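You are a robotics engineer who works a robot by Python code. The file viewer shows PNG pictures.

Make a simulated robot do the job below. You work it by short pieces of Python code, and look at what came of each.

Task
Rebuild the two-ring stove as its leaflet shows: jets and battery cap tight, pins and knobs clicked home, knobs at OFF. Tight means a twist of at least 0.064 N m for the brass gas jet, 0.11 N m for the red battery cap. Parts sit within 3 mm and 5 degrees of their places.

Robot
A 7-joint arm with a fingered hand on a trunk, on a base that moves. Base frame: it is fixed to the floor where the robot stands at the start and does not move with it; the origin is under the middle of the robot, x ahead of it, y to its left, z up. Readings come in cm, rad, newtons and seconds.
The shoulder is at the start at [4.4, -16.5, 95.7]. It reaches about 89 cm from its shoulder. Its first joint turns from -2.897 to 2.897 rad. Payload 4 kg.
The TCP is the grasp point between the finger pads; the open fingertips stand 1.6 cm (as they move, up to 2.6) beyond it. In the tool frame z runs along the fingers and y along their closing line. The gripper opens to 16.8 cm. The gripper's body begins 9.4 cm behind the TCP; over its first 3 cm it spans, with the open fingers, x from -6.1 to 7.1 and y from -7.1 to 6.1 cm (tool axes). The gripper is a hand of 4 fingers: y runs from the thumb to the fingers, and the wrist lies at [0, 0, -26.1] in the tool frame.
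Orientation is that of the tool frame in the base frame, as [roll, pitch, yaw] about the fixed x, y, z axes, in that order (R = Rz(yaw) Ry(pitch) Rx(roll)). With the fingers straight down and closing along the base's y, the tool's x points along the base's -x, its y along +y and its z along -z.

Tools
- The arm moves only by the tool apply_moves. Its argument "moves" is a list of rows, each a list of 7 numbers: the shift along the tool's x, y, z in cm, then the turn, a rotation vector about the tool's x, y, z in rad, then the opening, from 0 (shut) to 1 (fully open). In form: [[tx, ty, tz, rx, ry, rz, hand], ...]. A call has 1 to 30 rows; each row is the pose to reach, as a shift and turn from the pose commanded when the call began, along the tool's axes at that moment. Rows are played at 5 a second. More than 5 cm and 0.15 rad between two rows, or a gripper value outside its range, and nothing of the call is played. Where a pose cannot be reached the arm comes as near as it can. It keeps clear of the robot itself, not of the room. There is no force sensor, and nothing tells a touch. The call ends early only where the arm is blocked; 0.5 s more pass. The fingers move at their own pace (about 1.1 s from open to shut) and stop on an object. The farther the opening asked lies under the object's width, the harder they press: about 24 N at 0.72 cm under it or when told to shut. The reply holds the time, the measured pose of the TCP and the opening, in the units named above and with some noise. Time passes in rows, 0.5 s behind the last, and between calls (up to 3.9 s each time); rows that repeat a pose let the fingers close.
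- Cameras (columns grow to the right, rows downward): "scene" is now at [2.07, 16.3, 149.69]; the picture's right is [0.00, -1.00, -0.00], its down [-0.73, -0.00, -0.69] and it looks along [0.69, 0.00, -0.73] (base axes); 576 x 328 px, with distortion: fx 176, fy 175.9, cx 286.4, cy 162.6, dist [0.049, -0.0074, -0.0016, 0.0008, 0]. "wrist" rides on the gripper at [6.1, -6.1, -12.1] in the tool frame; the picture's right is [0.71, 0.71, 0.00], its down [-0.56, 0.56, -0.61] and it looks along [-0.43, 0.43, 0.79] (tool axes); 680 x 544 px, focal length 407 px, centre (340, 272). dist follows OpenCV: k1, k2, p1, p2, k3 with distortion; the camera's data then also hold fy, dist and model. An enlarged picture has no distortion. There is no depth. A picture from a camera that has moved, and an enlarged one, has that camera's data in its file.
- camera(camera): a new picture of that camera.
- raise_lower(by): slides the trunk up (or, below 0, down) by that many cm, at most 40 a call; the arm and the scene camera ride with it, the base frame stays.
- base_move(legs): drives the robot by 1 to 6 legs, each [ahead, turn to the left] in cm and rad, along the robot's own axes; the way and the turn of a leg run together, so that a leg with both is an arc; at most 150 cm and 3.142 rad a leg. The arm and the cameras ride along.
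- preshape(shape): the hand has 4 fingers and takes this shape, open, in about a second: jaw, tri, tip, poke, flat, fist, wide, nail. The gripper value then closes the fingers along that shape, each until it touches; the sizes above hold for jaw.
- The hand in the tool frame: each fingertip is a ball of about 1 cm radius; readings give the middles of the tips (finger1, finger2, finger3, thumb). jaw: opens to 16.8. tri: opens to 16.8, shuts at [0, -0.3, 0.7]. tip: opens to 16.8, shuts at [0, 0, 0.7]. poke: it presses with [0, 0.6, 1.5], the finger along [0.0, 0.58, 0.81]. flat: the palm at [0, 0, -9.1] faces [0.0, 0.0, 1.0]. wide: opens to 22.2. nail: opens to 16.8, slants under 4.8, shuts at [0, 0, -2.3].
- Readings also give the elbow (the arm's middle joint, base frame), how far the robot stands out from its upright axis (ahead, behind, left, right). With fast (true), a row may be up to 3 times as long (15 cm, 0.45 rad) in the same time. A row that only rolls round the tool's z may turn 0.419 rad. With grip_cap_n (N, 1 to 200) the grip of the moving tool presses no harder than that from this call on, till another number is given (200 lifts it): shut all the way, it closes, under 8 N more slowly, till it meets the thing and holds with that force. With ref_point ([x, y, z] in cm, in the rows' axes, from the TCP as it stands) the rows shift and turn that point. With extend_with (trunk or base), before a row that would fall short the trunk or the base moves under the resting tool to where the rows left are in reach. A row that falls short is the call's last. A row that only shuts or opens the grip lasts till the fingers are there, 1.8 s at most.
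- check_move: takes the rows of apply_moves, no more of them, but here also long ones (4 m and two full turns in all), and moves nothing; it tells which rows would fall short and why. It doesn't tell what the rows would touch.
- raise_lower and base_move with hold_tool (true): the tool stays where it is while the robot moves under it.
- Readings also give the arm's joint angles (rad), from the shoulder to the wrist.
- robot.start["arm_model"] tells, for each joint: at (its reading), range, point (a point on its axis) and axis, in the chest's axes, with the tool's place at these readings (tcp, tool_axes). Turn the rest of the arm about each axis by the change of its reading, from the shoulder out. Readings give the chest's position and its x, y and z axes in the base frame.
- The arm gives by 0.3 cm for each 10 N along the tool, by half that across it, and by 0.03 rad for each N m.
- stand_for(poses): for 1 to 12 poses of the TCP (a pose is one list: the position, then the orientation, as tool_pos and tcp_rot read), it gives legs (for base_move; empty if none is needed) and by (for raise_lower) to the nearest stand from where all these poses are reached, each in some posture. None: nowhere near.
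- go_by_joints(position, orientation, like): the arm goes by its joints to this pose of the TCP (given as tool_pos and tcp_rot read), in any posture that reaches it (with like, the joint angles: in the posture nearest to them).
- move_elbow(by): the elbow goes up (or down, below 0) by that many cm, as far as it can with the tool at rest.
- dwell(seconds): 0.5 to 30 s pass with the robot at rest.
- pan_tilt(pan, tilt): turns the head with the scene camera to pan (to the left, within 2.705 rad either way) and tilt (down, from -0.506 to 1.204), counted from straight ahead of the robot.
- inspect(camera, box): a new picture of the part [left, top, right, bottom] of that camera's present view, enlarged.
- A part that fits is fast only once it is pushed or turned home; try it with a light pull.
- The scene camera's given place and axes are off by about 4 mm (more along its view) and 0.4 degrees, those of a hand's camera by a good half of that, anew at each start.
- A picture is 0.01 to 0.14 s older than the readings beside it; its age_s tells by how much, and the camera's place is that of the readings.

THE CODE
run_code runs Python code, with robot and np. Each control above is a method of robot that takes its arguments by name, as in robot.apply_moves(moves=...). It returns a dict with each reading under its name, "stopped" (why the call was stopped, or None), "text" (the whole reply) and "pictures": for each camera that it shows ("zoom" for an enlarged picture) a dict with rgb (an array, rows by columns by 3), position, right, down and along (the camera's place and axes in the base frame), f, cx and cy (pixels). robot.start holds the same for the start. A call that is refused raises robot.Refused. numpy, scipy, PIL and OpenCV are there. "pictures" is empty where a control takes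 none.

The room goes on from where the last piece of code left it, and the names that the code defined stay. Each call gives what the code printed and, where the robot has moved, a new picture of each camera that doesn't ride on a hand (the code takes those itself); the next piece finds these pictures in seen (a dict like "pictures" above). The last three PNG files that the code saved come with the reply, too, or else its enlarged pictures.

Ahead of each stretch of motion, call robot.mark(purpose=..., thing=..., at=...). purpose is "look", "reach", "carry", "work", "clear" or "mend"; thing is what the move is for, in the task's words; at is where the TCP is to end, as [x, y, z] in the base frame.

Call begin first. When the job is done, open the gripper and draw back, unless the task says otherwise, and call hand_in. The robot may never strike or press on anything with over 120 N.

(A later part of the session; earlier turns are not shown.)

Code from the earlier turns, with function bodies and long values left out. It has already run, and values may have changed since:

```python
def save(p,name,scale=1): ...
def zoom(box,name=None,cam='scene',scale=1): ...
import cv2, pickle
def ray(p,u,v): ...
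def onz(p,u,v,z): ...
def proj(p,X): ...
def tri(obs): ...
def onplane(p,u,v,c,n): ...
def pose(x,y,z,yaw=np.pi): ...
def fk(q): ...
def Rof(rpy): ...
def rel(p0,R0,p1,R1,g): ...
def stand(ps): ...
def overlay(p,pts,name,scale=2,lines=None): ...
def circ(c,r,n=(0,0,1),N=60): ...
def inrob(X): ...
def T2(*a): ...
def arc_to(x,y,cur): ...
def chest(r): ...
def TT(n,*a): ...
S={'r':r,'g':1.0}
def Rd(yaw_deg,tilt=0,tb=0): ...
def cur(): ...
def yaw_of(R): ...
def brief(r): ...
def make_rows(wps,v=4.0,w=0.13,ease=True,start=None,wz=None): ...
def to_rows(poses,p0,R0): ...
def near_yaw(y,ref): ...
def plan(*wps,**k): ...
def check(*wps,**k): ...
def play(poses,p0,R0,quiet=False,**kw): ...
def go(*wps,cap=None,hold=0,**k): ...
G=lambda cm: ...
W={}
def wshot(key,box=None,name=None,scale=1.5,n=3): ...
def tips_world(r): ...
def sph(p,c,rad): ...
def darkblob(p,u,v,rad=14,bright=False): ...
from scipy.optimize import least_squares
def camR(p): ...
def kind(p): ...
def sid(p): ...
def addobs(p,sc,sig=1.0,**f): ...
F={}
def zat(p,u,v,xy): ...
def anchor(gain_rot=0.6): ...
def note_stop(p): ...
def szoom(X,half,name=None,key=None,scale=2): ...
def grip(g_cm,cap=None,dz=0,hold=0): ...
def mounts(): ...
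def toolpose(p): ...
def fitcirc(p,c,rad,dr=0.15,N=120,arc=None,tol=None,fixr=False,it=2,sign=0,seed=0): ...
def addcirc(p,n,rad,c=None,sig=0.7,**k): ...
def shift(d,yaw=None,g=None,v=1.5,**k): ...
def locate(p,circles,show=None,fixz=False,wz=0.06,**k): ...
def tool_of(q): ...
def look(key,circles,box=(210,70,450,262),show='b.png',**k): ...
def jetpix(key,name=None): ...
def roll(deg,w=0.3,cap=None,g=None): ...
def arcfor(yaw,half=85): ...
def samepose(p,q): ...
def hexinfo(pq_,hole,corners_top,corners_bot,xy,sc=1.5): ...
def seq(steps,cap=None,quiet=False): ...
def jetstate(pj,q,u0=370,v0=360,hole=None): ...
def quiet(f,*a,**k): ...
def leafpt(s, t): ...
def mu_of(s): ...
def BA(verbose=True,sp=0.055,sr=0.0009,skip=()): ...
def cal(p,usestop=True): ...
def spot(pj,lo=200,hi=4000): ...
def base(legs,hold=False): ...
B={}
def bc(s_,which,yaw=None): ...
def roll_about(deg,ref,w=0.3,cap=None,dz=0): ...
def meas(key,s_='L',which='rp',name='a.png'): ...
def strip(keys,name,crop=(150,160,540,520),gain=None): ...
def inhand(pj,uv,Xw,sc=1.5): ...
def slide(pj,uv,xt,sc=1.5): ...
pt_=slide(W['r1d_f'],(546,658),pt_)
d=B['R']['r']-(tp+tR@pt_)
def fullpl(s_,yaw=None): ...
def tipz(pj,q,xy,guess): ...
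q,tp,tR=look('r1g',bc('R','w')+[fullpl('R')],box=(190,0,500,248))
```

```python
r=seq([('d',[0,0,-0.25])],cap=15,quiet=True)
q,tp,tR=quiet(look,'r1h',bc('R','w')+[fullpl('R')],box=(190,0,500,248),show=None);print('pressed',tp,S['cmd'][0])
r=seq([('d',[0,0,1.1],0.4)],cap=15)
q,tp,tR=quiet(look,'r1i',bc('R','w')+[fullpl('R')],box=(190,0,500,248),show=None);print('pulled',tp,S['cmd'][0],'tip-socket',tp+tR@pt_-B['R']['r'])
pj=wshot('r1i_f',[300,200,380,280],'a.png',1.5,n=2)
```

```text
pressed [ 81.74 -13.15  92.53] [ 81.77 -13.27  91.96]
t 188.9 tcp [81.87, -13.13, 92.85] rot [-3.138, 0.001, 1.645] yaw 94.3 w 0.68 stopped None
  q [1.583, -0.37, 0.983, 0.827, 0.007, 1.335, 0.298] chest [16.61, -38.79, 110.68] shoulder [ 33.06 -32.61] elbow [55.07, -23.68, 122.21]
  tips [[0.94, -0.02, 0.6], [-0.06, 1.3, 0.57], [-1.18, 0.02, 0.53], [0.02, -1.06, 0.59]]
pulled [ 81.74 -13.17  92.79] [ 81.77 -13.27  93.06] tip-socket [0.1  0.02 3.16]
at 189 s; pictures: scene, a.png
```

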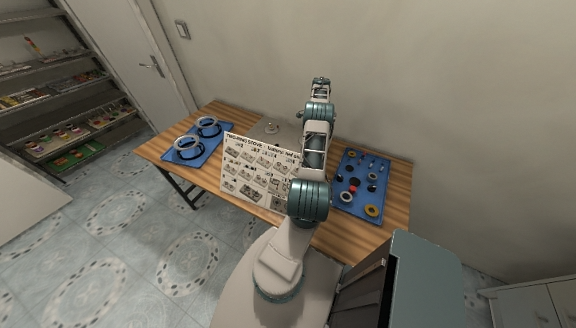

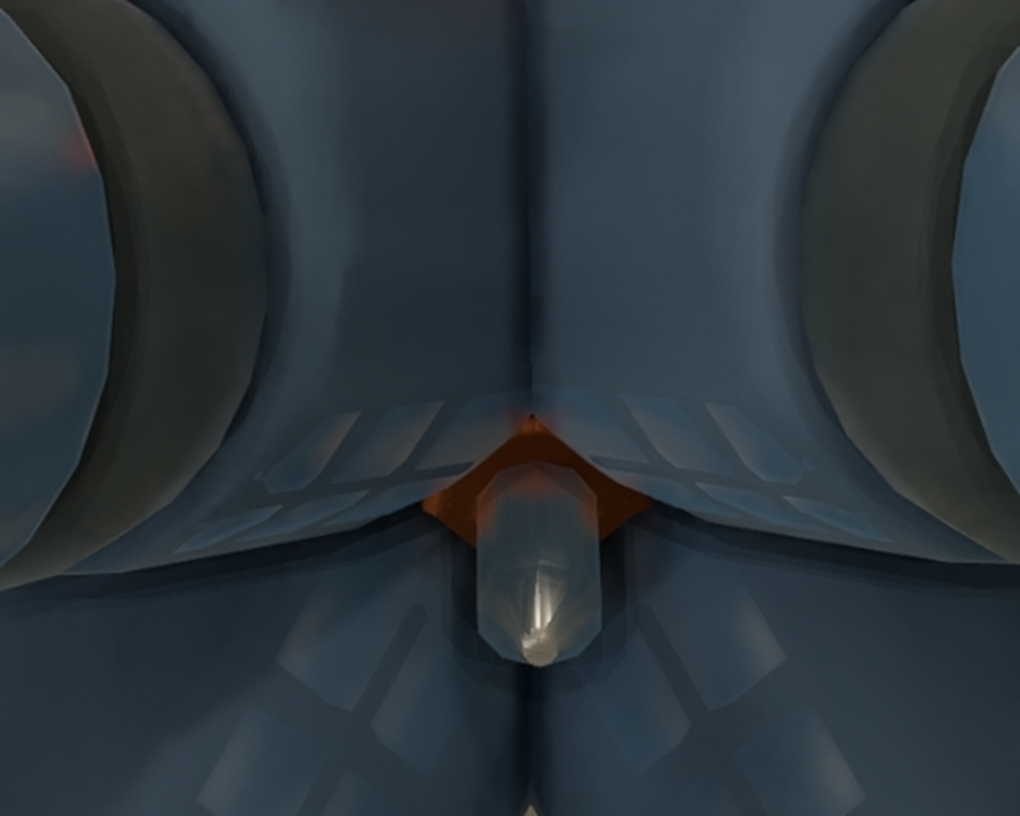

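```python
r=seq([('d',[0,0,0.3])],cap=15)
q,tp,tR=quiet(look,'r1j',bc('R','w')+[fullpl('R')],box=(190,0,500,248),show=None);print('pulled',tp,S['cmd'][0],'tip-socket',tp+tR@pt_-B['R']['r'])
pj=wshot('r1j_f',[300,200,380,280],'a.png',1.5,n=2)
```

```text
t 190.0 tcp [81.82, -13.09, 93.32] rot [3.141, 0.001, 1.646] yaw 94.3 w 0.68 stopped None
  q [1.585, -0.374, 0.967, 0.836, 0.009, 1.337, 0.298] chest [16.56, -38.81, 110.7] shoulder [ 33.01 -32.66] elbow [54.91, -23.86, 122.53]
  tips [[0.94, -0.02, 0.6], [-0.06, 1.3, 0.57], [-1.18, 0.02, 0.53], [0.02, -1.06, 0.59]]
pulled [ 81.64 -13.2   93.39] [ 81.77 -13.27  93.36] tip-socket [-0.01 -0.01  3.75]
at 190 s; pictures: scene, a.png
```

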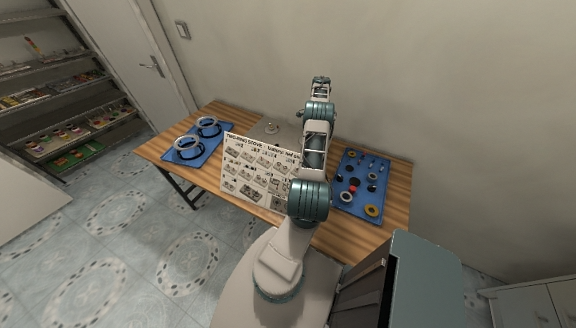

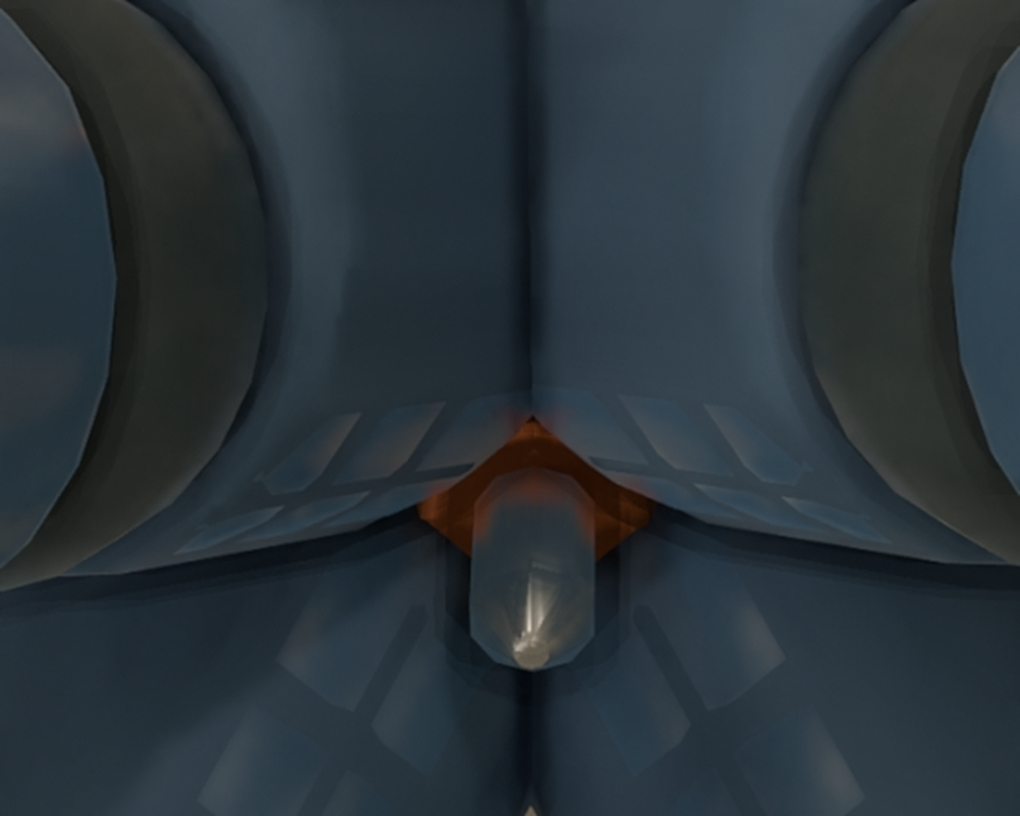

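```python
pt_=slide(W['r1j_f'],(531,654),pt_);print(pt_)
robot.mark(purpose='mend',thing='pins',at=[81.8,-13.25,92.6])
r=seq([('d',[0,0,0.6])],cap=15,quiet=True)
def pinlook(key,s_,sock,other,xt,name=None,show=None):
    cs=([(B[s_][other],0.599,dict(fixr=True))] if other else [])+[fullpl(s_)]
    q,tp,tR=quiet(look,key,cs,box=(190,0,500,248),show=show)
    pj=wshot(key+'_f',[300,200,380,280],name,1.5,n=2)
    print('tool',tp,'actual-cmd',tp-S['cmd'][0],'tip-socket',tp+tR@xt-B[s_][sock]);return q,tp,tR,pj
q,tp,tR,pj=pinlook('r1k','R','r','w',pt_)
d=B['R']['r']-(tp+tR@pt_)
r=seq([('d',[d[0]*0.8,d[1]*0.8,-0.2]),('d',[0,0,-2.0],0.3)],cap=15)
q,tp,tR,pj=pinlook('r1l','R','r','w',pt_,'a.png')
```

```text
[-0.12  0.13 -0.98]
tool [ 81.66 -13.2   93.95] actual-cmd [-0.12  0.07 -0.01] tip-socket [-0.03 -0.04  4.32]
t 193.1 tcp [81.85, -13.21, 92.54] rot [3.134, 0.001, 1.649] yaw 94.5 w 0.7 stopped None
  q [1.609, -0.403, 0.993, 0.826, 0.009, 1.319, 0.304] chest [16.43, -38.86, 110.78] shoulder [ 32.89 -33.1 ] elbow [55.17, -24.07, 121.82]
  tips [[0.94, -0.02, 0.6], [0.03, 1.23, 0.52], [-1.21, 0.0, 0.45], [0.02, -1.06, 0.59]]
tool [ 81.73 -13.18  92.51] actual-cmd [-0.07  0.06  0.76] tip-socket [ 0.03 -0.02  2.88]
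at 193 s; pictures: scene, a.png
```

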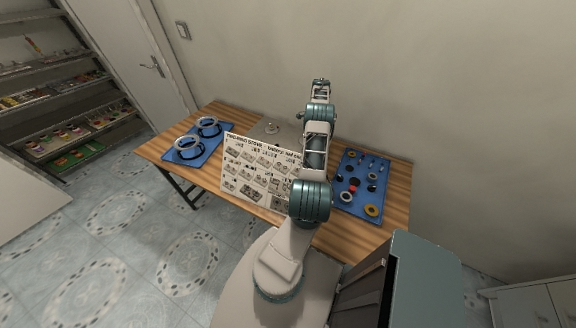

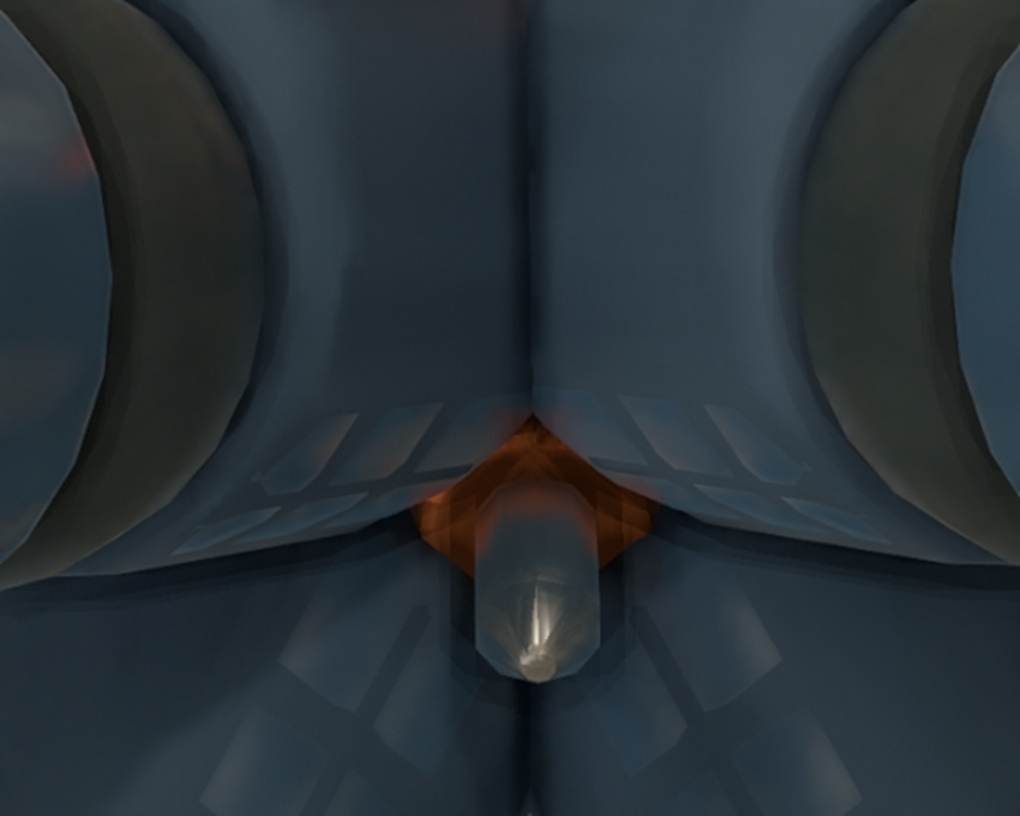

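```python
robot.mark(purpose='work',thing='pins',at=[81.8,-13.25,92.6])
r=seq([('d',[0,0,0.98],0.4)],cap=15)
q,tp,tR,pj=pinlook('r1m','R','r','w',pt_,'a.png')
```

```text
t 194.2 tcp [81.71, -13.26, 92.55] rot [-3.141, 0.001, 1.648] yaw 94.4 w 0.7 stopped None
  q [1.606, -0.398, 0.988, 0.826, 0.002, 1.328, 0.305] chest [16.57, -38.74, 110.68] shoulder [ 33.02 -32.94] elbow [54.91, -24.21, 122.29]
  tips [[1.06, 0.0, 0.6], [0.03, 1.33, 0.6], [-1.21, 0.0, 0.45], [0.02, -1.06, 0.59]]
tool [ 81.71 -13.21  92.58] actual-cmd [-0.09  0.03 -0.16] tip-socket [ 0.02 -0.05  2.95]
at 194 s; pictures: scene, a.png
```

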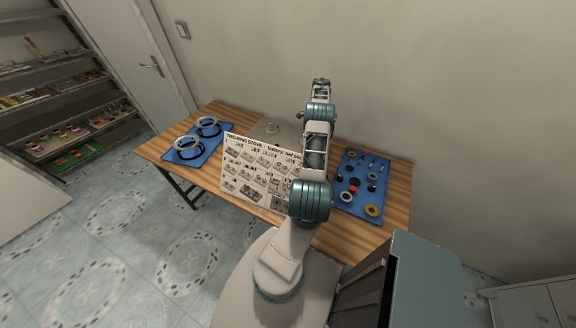

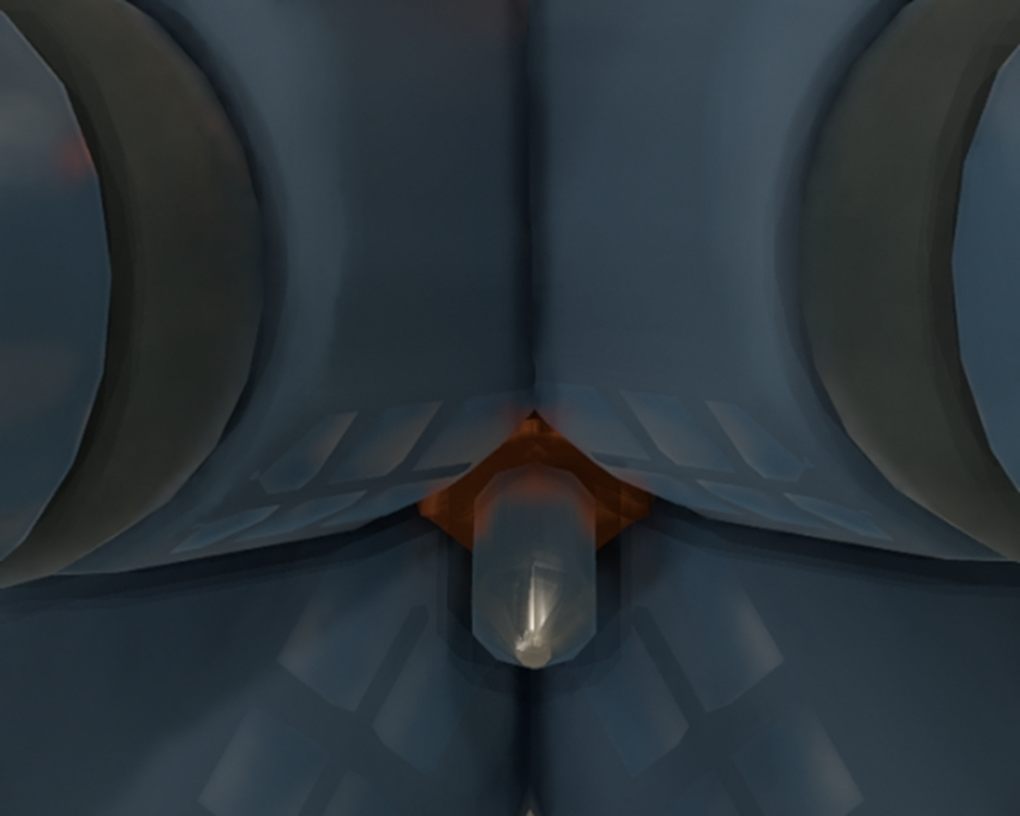

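```python
r=seq([('d',[0,0,0.2])],cap=15)
q,tp,tR,pj=pinlook('r1n','R','r','w',pt_,'a.png')
```

```text
t 194.5 tcp [81.72, -13.25, 92.57] rot [-3.14, 0.001, 1.646] yaw 94.3 w 0.69 stopped None
  q [1.604, -0.396, 0.988, 0.826, 0.002, 1.33, 0.305] chest [16.61, -38.74, 110.68] shoulder [ 33.06 -32.91] elbow [54.91, -24.21, 122.29]
  tips [[1.06, 0.0, 0.6], [0.03, 1.33, 0.6], [-1.23, -0.1, 0.6], [0.02, -1.06, 0.59]]
tool [ 81.72 -13.21  92.6 ] actual-cmd [-0.08  0.03 -0.33] tip-socket [ 0.03 -0.05  2.97]
at 195 s; pictures: scene, a.png
```

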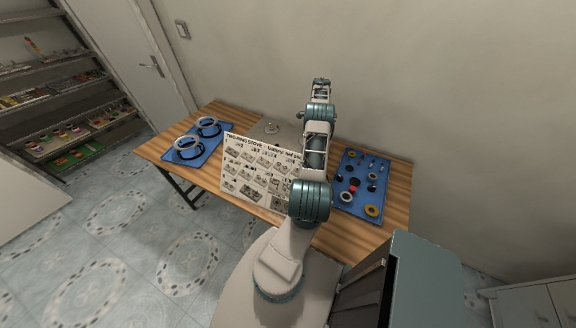

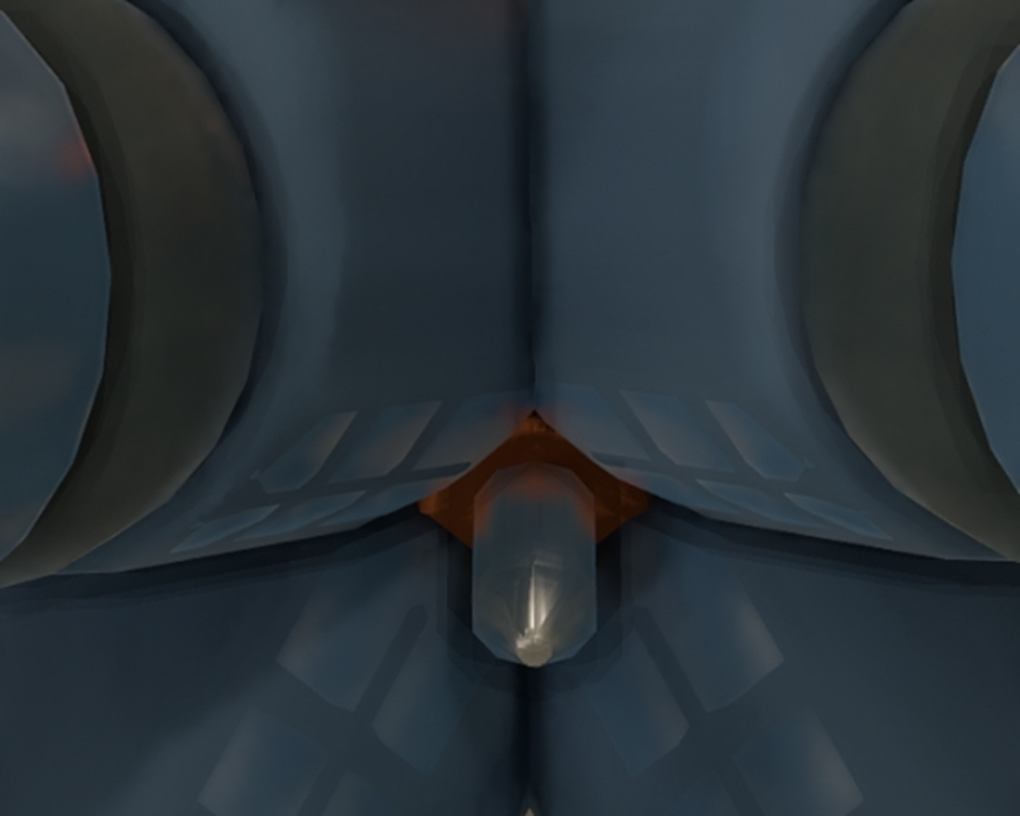

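```python
r=seq([('d',[0,0,0.16])],cap=15)
q,tp,tR,pj=pinlook('r1o','R','r','w',pt_,'a.png')
```

```text
t 195.0 tcp [81.69, -13.28, 92.72] rot [-3.141, 0.001, 1.648] yaw 94.4 w 0.69 stopped None
  q [1.606, -0.396, 0.983, 0.827, 0.0, 1.33, 0.305] chest [16.62, -38.73, 110.68] shoulder [ 33.06 -32.93] elbow [55.04, -24.14, 122.07]
  tips [[1.06, 0.0, 0.6], [0.03, 1.33, 0.6], [-1.23, -0.1, 0.6], [0.02, -1.06, 0.59]]
tool [ 81.74 -13.26  92.73] actual-cmd [-0.06 -0.02 -0.36] tip-socket [ 0.05 -0.1   3.1 ]
at 195 s; pictures: scene, a.png
```

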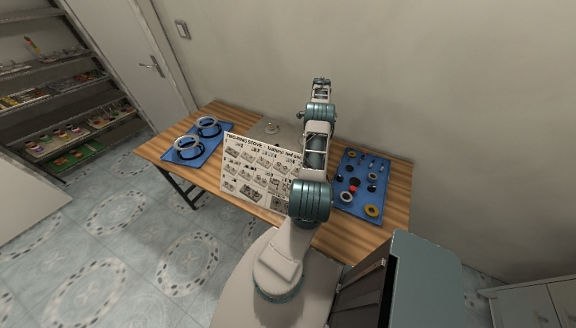

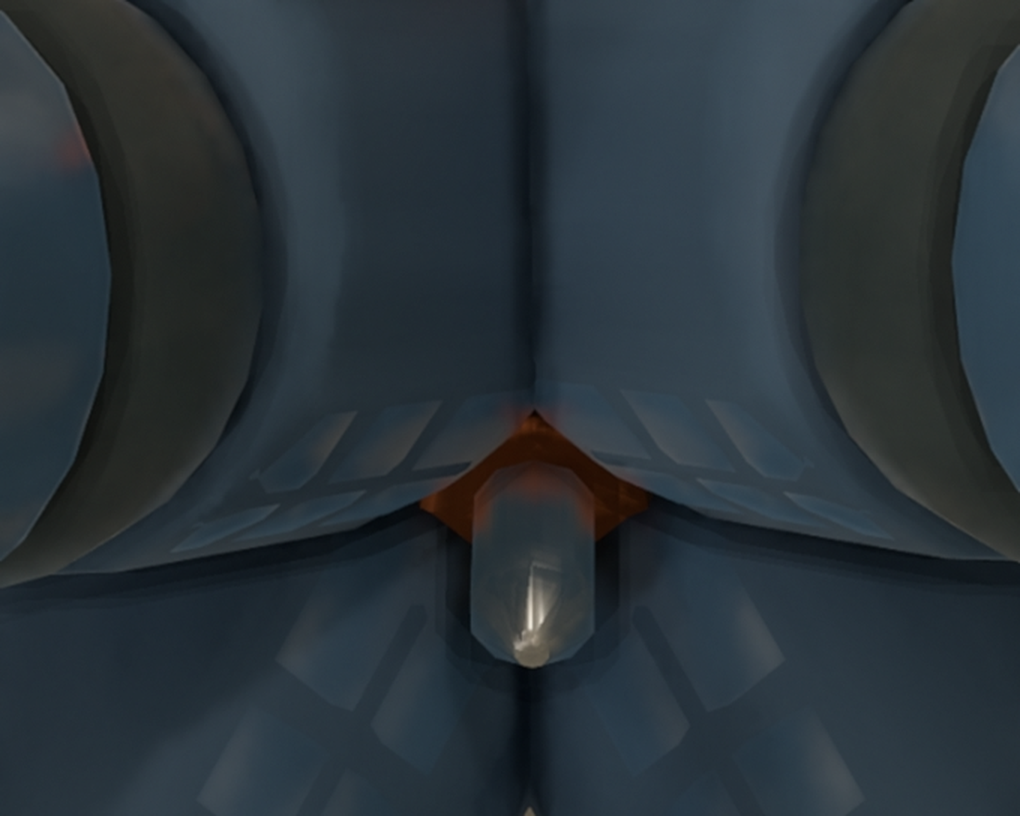

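```python
r=seq([('d',[0,0,-1.35],0.35),('h',1)],cap=15,quiet=True)
q,tp,tR,pj=pinlook('r1p','R','r','w',pt_)
r=seq([('d',[0,0,0.95],0.4)],cap=15,quiet=True)
q,tp,tR,pj=pinlook('r1q','R','r','w',pt_,'a.png')
```

```text
tool [ 81.74 -13.19  92.49] actual-cmd [-0.05  0.05  0.75] tip-socket [ 0.05 -0.03  2.86]
tool [ 81.74 -13.17  92.57] actual-cmd [-0.06  0.07 -0.13] tip-socket [ 0.05 -0.02  2.93]
at 197 s; pictures: scene, a.png
```

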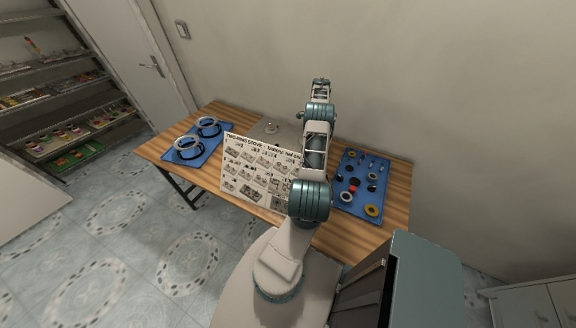

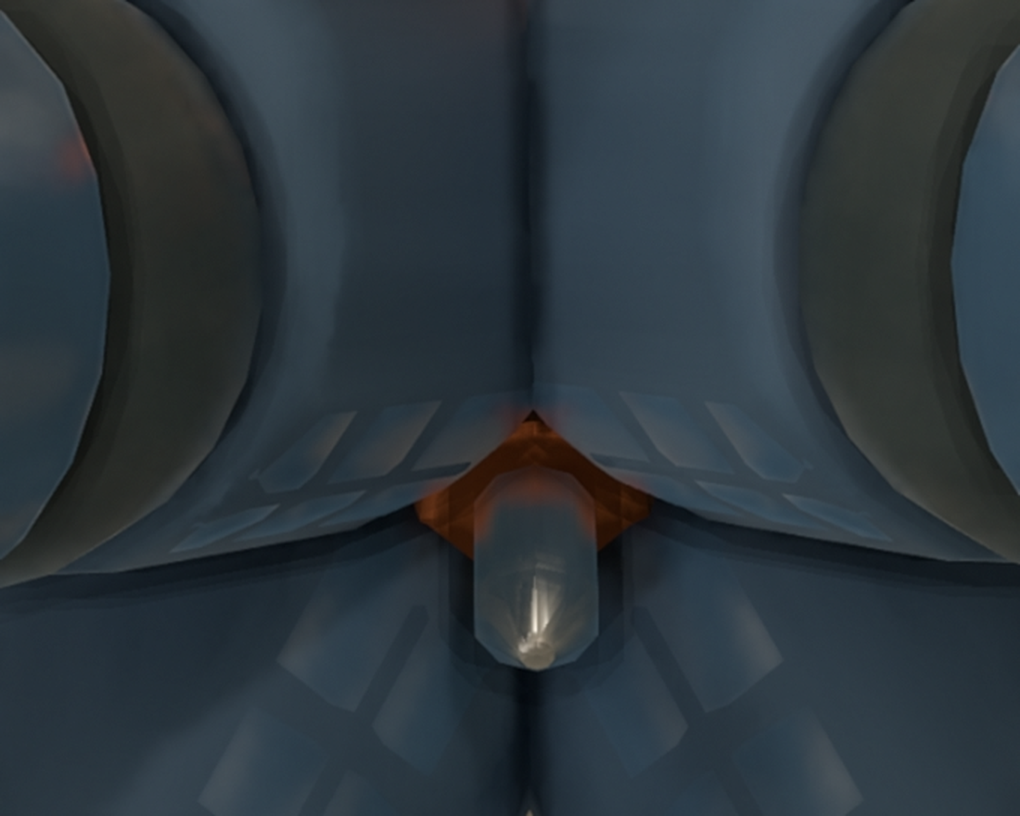

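```python
robot.mark(purpose='clear',thing='pins',at=[81.8,-13.25,96])
r=seq([('d',[0,0,-0.1]),('g',2.4),('d',[0,0,3.4],1.7)],cap=15)
q,tp,tR=quiet(look,'r1r',bc('R','w')+[fullpl('R')],box=(190,0,500,248),show=None)
pj=wshot('r1r_f',[305,155,375,235],n=2);pq_=samepose(pj,q)
s_=B['R']['r'];overlay(pq_,[circ(s_,0.6),circ(s_,0.5),circ(s_+[0,0,2.96],0.06,N=12)],'a.png',1.5)
```

```text
t 198.8 tcp [81.77, -13.18, 95.97] rot [3.14, 0.0, 1.648] yaw 94.4 w 2.31 stopped None
  q [1.562, -0.342, 0.953, 0.773, 0.007, 1.414, 0.29] chest [16.51, -38.9, 110.7] shoulder [ 32.95 -32.37] elbow [54.96, -23.66, 122.87]
  tips [[2.19, 0.01, 0.64], [0.08, 2.24, 0.68], [-2.1, 0.09, 0.67], [0.06, -2.12, 0.74]]
at 199 s; pictures: scene, a.png
```

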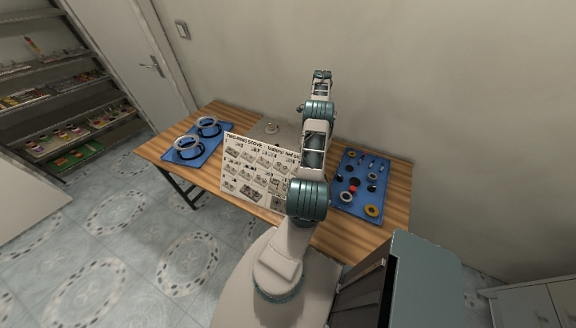

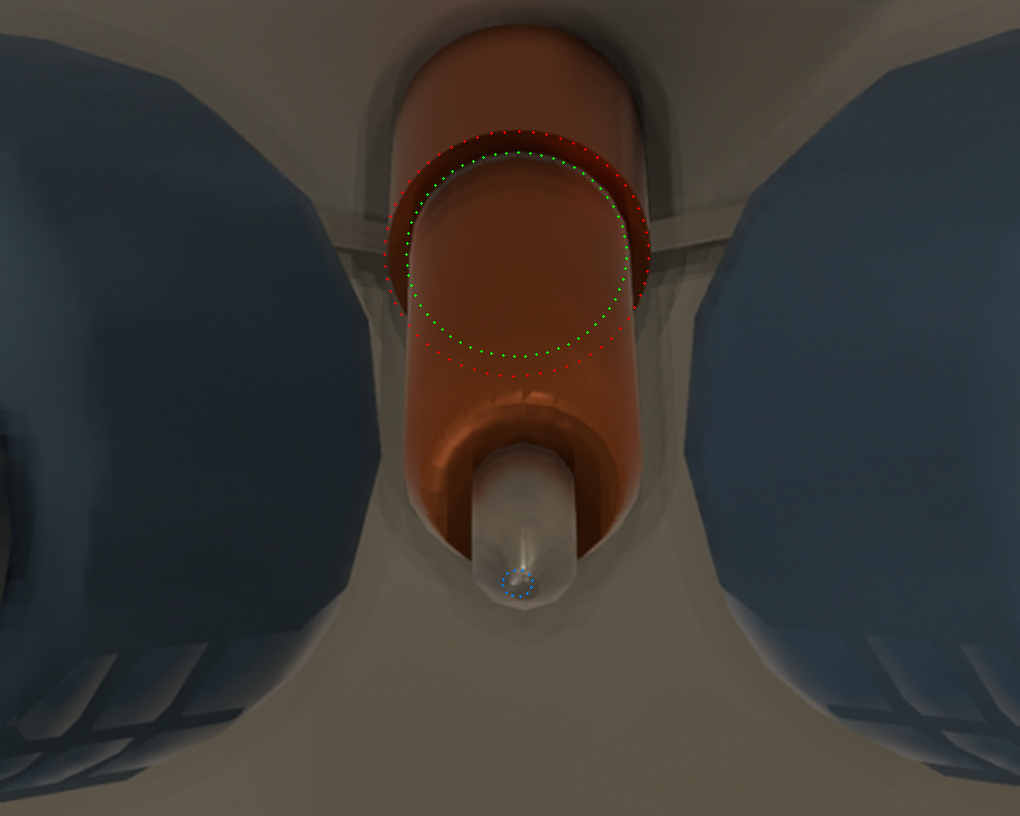

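```python
def postfit(key,xy,box,name=None):
    p=wshot(key,box,n=2);note_stop(p);q=cal(p);b=S['yaw']+45
    c,rr,sh,pts=fitcirc(q,np.r_[xy[:2],82.27],0.7,dr=0.3,arc=(b-85,b+85),fixr=True)
    if name: overlay(q,[pts],name,1.5)
    tp=tool_of(q)[0];print('post',c,'r %.3f share %.2f'%(rr,sh),'post-tool',c-tp);return c,tp
def pin_approach(n,yaw,via):
    X=F[n];robot.mark(purpose='reach',thing='pins',at=[float(X[0]),float(X[1]),84.3])
    r=go(*via,([X[0]-0.1,X[1],89],yaw,G(3.0)))
    c,tp=postfit(n+'a',X,[290,140,390,220],'b.png');return c,tp
def pin_down(n,c,tp):
    d=np.r_[c[:2],84.3]-tp;p0=S['cmd'][0].copy()
    r=go((p0+[d[0],d[1],-2.0],S['yaw'],G(3.0)),(p0+d,S['yaw'],G(3.0)),v=1.6)
    return postfit(n+'b',c,[300,190,380,270],'a.png')
c,tp=pin_approach('w1',139,[([82,-17,97],98,G(3.0)),([84,-38,95],125,G(3.0))])
c2,tp=pin_down('w1',c,tp)
```

```text
t 201.2 tcp [84.83, -47.11, 88.85] rot [3.141, -0.003, 2.428] yaw 139.1 w 2.89 stopped None
  q [2.016, -0.281, 1.131, 0.693, 0.0, 1.319, -0.997] chest [16.52, -38.9, 110.7] shoulder [ 31.51 -39.7 ] elbow [56.38, -43.01, 118.77]
  tips [[2.58, 0.02, 0.76], [0.02, 2.38, 0.75], [-2.34, -0.02, 0.73], [0.03, -2.48, 0.78]]
post [ 85.11 -47.04  82.27] r 0.701 share 0.77 post-tool [ 0.29  0.11 -6.59]
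t 202.3 tcp [85.47, -46.96, 84.49] rot [-3.138, -0.001, 2.423] yaw 138.8 w 2.89 stopped None
  q [1.99, -0.251, 1.22, 0.675, 0.003, 1.246, -1.002] chest [16.5, -38.92, 110.69] shoulder [ 31.67 -39.32] elbow [57.18, -43.08, 116.43]
  tips [[2.58, 0.02, 0.76], [0.02, 2.38, 0.75], [-2.34, -0.02, 0.73], [0.03, -2.48, 0.78]]
post [ 84.91 -46.96  82.27] r 0.699 share 0.07 post-tool [-0.46 -0.04 -2.2 ]
at 202 s; pictures: scene, b.png, a.png
```

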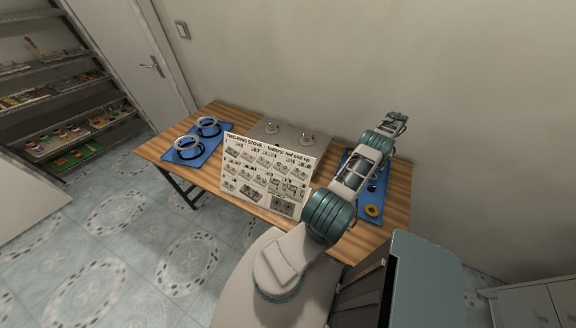

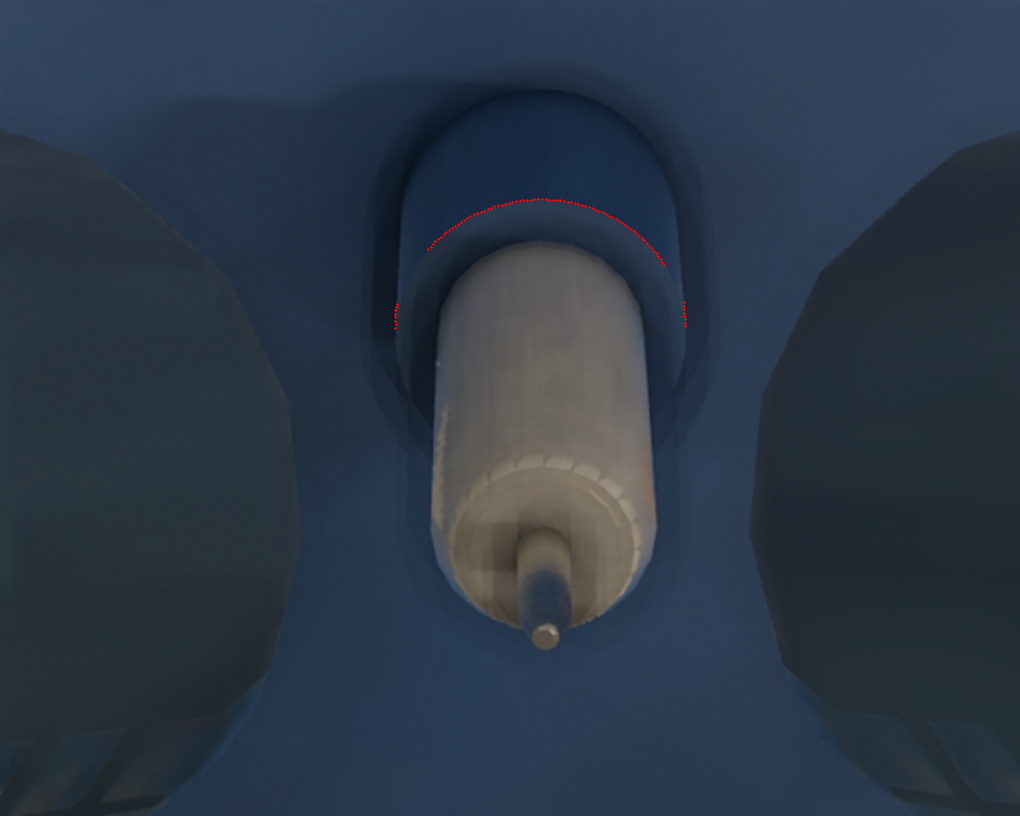

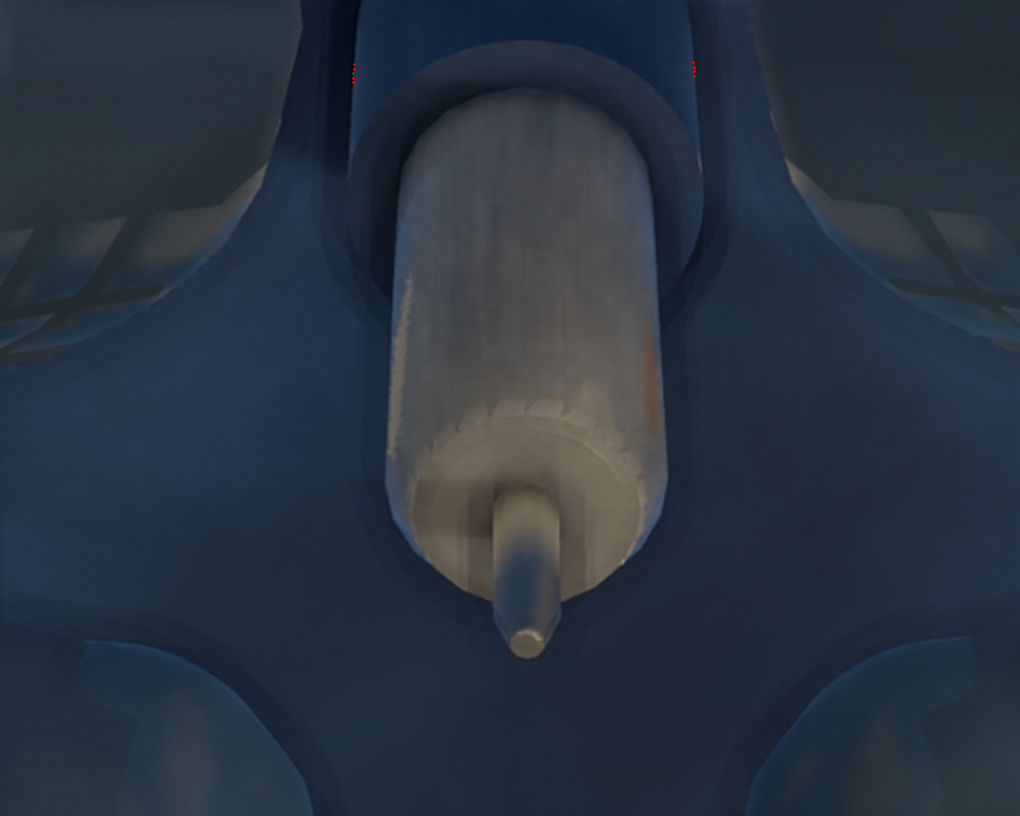

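```python
q=cal(W['w1b']);tp=tool_of(q)[0];X=onz(q,527/1.5,644/1.5,85.25);print(X,X-tp)
print('tip z',zat(cal(W['w1a']),545/1.5,636/1.5,c))
d=X-tp
r=seq([('d',[d[0]*0.7,d[1]*0.7,84.3-tp[2]]),('g',0)],cap=15)
pj=wshot('w1c_f',[300,200,380,280],'a.png',1.5,n=2);note_stop(pj)
robot.mark(purpose='carry',thing='pins',at=[81.39,-7.84,92.6])
p0=S['cmd'][0].copy()
r=go((p0+[0,0,1.0],139,0),(p0+[0,0,2.2],139,0),(p0+[-0.4,0.8,6.0],141,0),([82.5,-26,98.5],165,0),([81.4,-7.85,98.3],180,0))
pj=wshot('w1d_f',[300,200,380,280],'b.png',1.5,n=2);note_stop(pj)
p=wshot('w1d',[190,0,500,248],'c.png')
```

```text
[ 85.23 -46.93  85.25] [-0.14 -0.01  0.78]
tip z 85.23574089156855
t 203.8 tcp [85.16, -46.95, 84.24] rot [-3.139, -0.001, 2.426] yaw 139.0 w 0.28 stopped None
  q [1.998, -0.264, 1.21, 0.702, 0.003, 1.23, -0.998] chest [16.51, -38.92, 110.69] shoulder [ 31.62 -39.45] elbow [57.28, -42.8, 116.85]
  tips [[1.03, 0.01, 0.68], [-0.1, 1.15, 0.73], [-1.28, 0.07, 0.69], [-0.01, -1.05, 0.63]]
t 206.9 tcp [81.27, -8.07, 98.08] rot [-3.14, -0.004, -3.141] yaw 180.0 w 0.28 stopped None
  q [1.422, -0.258, 1.058, 0.508, 0.03, 1.58, -1.173] chest [16.5, -38.91, 110.65] shoulder [ 32.71 -30.07] elbow [54.85, -19.79, 120.57]
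  tips [[1.03, -0.02, 0.66], [-0.1, 1.15, 0.73], [-1.15, -0.02, 0.71], [-0.01, -1.05, 0.63]]
at 207 s; pictures: scene, a.png, b.png, c.png
```

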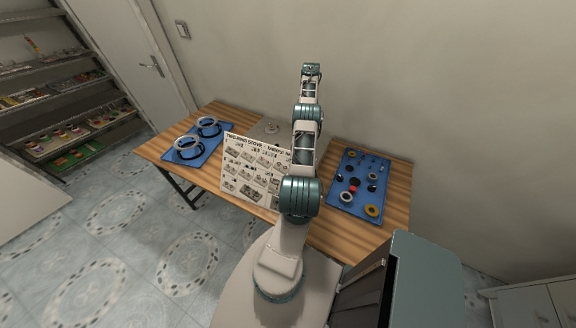

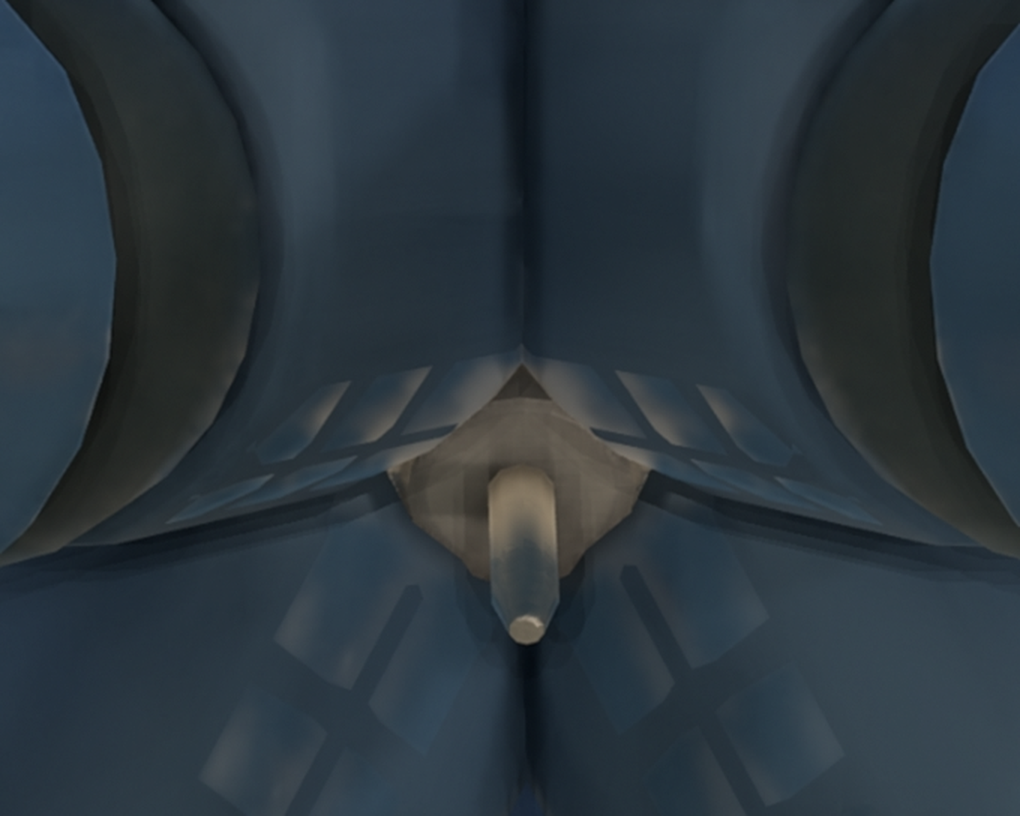

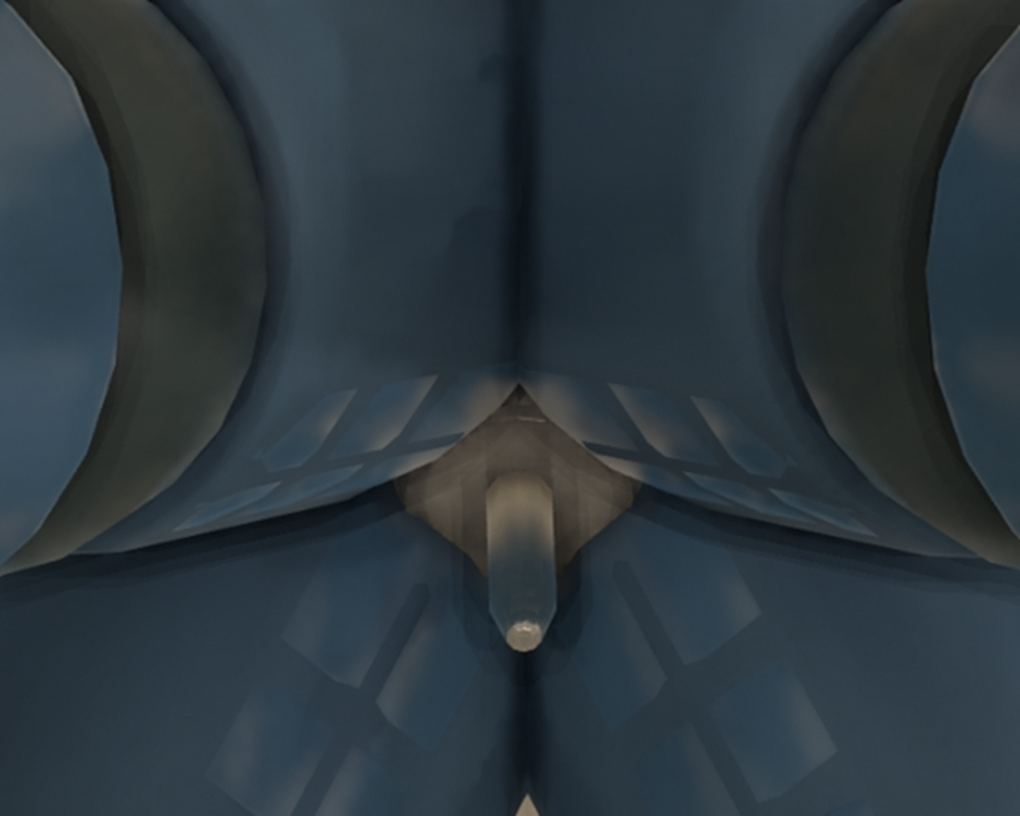

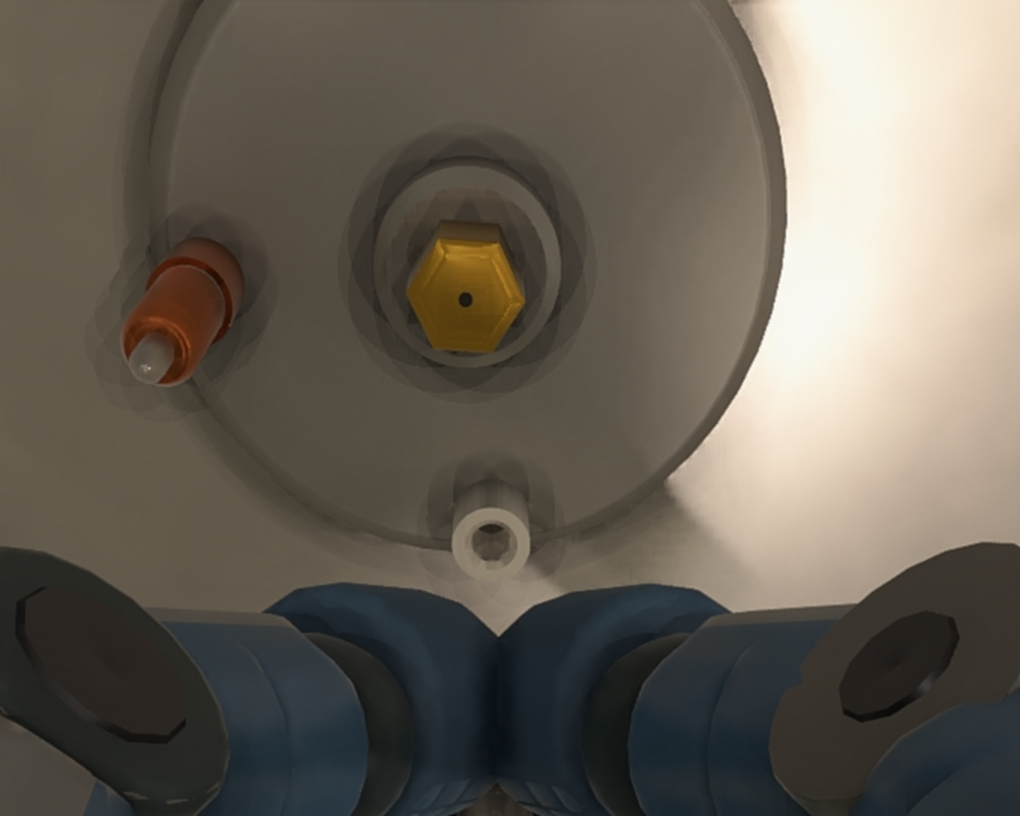

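```python
def jetspot(p,X):
    q=cal(p,usestop=False);u,v=proj(q,X)[0];R_=int(0.5*q['f']/np.linalg.norm(X-q['position']))
    u0,v0=int(u),int(v);sub=p['rgb'][max(0,v0-R_):v0+R_,max(0,u0-R_):u0+R_].astype(np.float32)
    g=cv2.GaussianBlur(sub,(0,0),0.8);yel=g[...,0]-g[...,2];th=0.45*np.median(yel)
    n,lab,st,cen=cv2.connectedComponentsWithStats((yel<th).astype(np.uint8));a=np.pi*(0.092*q['f']/np.linalg.norm(X-q['position']))**2
    c=[i for i in range(1,n) if 0.4*a<st[i,4]<2.2*a];i=min(c,key=lambda i:np.hypot(cen[i,0]+max(0,u0-R_)-u,cen[i,1]+max(0,v0-R_)-v))
    return cen[i]+[max(0,u0-R_),max(0,v0-R_)]
def locate2(p,circles,points=(),show=None,wz=0.06,**k):
    q=cal(p,usestop=False);dirs=[];fits=[]
    for c,rad,*o in circles:
        kk=dict(dr=0.25);kk.update(k);kk.update(o[0] if o else {})
        cc,rr,sh,pts=fitcirc(q,c,rad,**kk);print('   circ',np.round(c,2),'d',np.round(cc-c,3)[:2],'r %.3f/%.3f share %.2f'%(rr,rad,sh))
        dirs.append((np.array(c,float),rad,pts-q['position']));fits.append(pts)
    PR=[(np.array(X,float),ray(q,*uv)[1]) for X,uv in points]
    for X,d in PR: print('   point',X,'d',(q['position']+d*(X[2]-q['position'][2])/d[2]-X)[:2].round(3))
    def res(t):
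        o=q['position']+t;out=[]
        for c,rad,D in dirs:
            X=o+D*((c[2]-o[2])/D[:,2:]);out.append((np.linalg.norm(X[:,:2]-c[:2],axis=1)-rad)/0.008/np.sqrt(max(1,len(D)/20)))
        for X,d in PR: out.append((o+d*(X[2]-o[2])/d[2]-X)[:2]/0.006)
        return np.r_[np.concatenate(out),t[2]/wz]
    t=least_squares(res,np.zeros(3)).x
    if show: overlay(q,fits,show,1.5)
    q['position']=q['position']+t;print('   shift',np.round(t,3).tolist());return q
def jetX(s_): return np.r_[B[s_]['h'][:2],91.755]
def pinlook(key,s_,sock,other,xt,name=None,show=None,verbose=False,p=None):
    if p is None: p=wshot(key,(190,0,500,248),n=2)
    note_stop(p)
    cs=[(B[s_][o],0.599,dict(fixr=True)) for o in other]+[fullpl(s_)]
    f=(lambda *a,**k:locate2(*a,**k)) if verbose else (lambda *a,**k:quiet(locate2,*a,**k))
    q=f(p,cs,[(jetX(s_),jetspot(p,jetX(s_)))],show=show);tp,tR=tool_of(q)
    pj=wshot(key+'_f',[300,200,380,280],name,1.5,n=2)
    print('tool',tp,'actual-cmd',tp-S['cmd'][0],'tip-socket',tp+tR@xt-B[s_][sock]);return q,tp,tR,pj
pt_=inhand(W['w1c_f'],(526,629),[85.17,-47.0,85.25]);print(pt_);pt_=slide(W['w1d_f'],(524,636),pt_);print(pt_)
q,tp,tR,pj=pinlook('w1d','R','w','w',pt_,verbose=True,p=W['w1d'])
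d=B['R']['w']-(tp+tR@pt_)
r=shift([d[0],d[1],d[2]+4.3])
q,tp,tR,pj=pinlook('w1e','R','w','',pt_,show='b.png',verbose=True)
```

```text
ray miss [0.01 0.11 0.01]
[-0.1   0.08 -0.91]
[-0.12  0.1  -0.91]
   circ [81.39 -7.84 90.61] d [ 0.1  -0.04] r 0.604/0.599 share 0.98
   circ [ 78.89 -10.76  89.11] d [ 0.1  -0.05] r 4.597/4.588 share 0.58
   point [ 78.89 -10.77  91.75] d [ 0.09 -0.05]
   shift [-0.089, 0.057, -0.044]
tool [81.13 -7.94 98.04] actual-cmd [-0.27 -0.09 -0.26] tip-socket [-0.13 -0.    8.34]
t 208.1 tcp [81.43, -7.94, 94.08] rot [-3.14, -0.002, -3.141] yaw 180.0 w 0.31 stopped None
  q [1.466, -0.314, 1.073, 0.614, 0.012, 1.457, -1.143] chest [16.51, -38.91, 110.65] shoulder [ 32.82 -30.79] elbow [55.18, -20.07, 120.02]
  tips [[1.03, -0.02, 0.66], [-0.1, 1.15, 0.73], [-1.21, -0.02, 0.57], [-0.01, -1.05, 0.63]]
   circ [ 78.89 -10.76  89.11] d [ 0.04 -0.06] r 4.597/4.588 share 0.55
   point [ 78.89 -10.77  91.75] d [ 0.02 -0.06]
   shift [-0.031, 0.068, -0.038]
tool [81.35 -7.91 94.12] actual-cmd [-0.18 -0.07 -0.14] tip-socket [0.09 0.02 4.42]
at 208 s; pictures: scene, b.png
```

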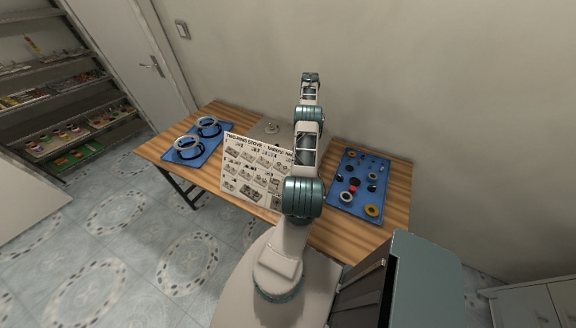

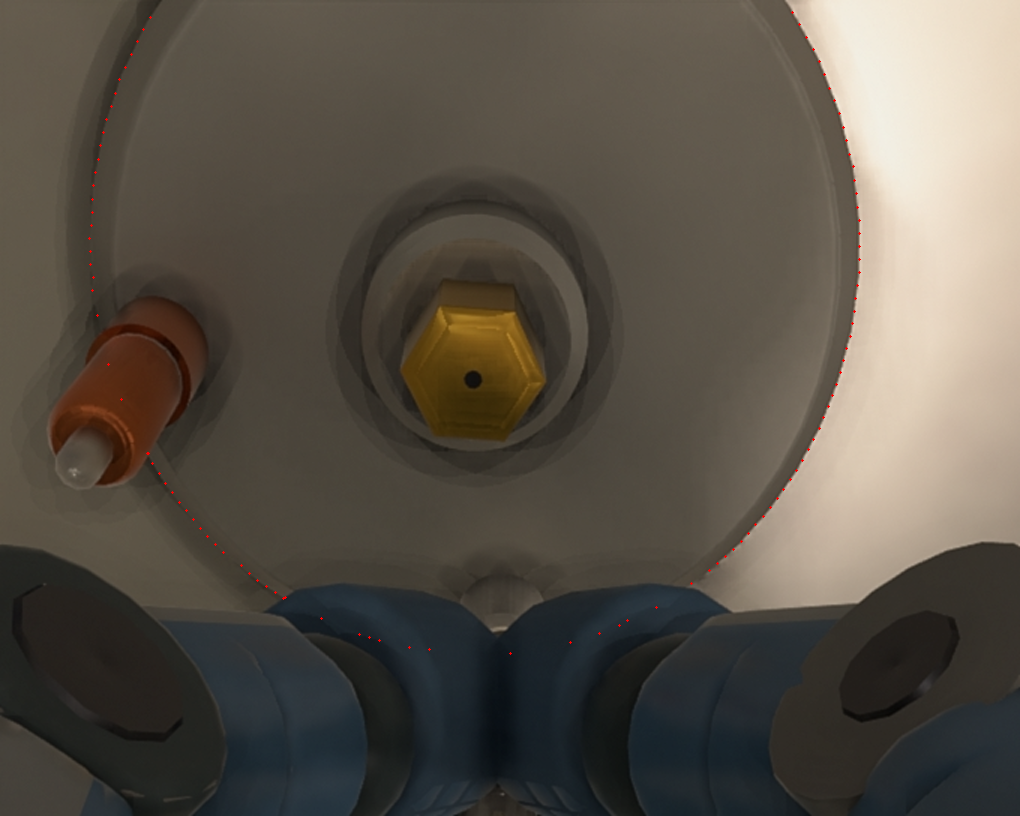

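```python
def press_pin(key,s_,sock,other,xt,tp,tR,name='a.png'):
    d=B[s_][sock]-(tp+tR@xt);free=(tp-S['cmd'][0])[2]
    seq([('d',[d[0]*0.8,d[1]*0.8,-0.25]),('d',[0,0,d[2]+0.25+3.25],0.35)],cap=15,quiet=True)
    q,tp,tR,pj=pinlook(key+'1',s_,sock,other,xt);h=(tp+tR@xt-B[s_][sock])[2]
    if h>3.62: print('NOT IN');save(pj,name,1.5);return False
    robot.mark(purpose='work',thing='pins',at=[float(x) for x in tp+[0,0,2.95-h]])
    home=tp[2]+2.95-h-free
    seq([('d',[0,0,home-0.75-S['cmd'][0][2]],0.3),('h',1)],cap=15,quiet=True)
    q,tp,tR,pj=pinlook(key+'2',s_,sock,other,xt)
    seq([('d',[0,0,tp[2]+0.06-free+0.14-S['cmd'][0][2]],0.4)],cap=15,quiet=True)
    q,tp,tR,pj=pinlook(key+'3',s_,sock,other,xt,name);print('free offset',round(free,2));return True
press_pin('w1f','R','w','',pt_,tp,tR)
```

```text
tool [81.31 -7.8  93.23] actual-cmd [-0.15  0.07  0.14] tip-socket [0.04 0.14 3.53]
tool [81.29 -7.83 92.57] actual-cmd [-0.17  0.04  0.53] tip-socket [0.02 0.11 2.87]
tool [81.34 -7.83 92.66] actual-cmd [-0.13  0.03 -0.25] tip-socket [0.07 0.11 2.96]
free offset -0.14
at 212 s; pictures: scene, a.png
```

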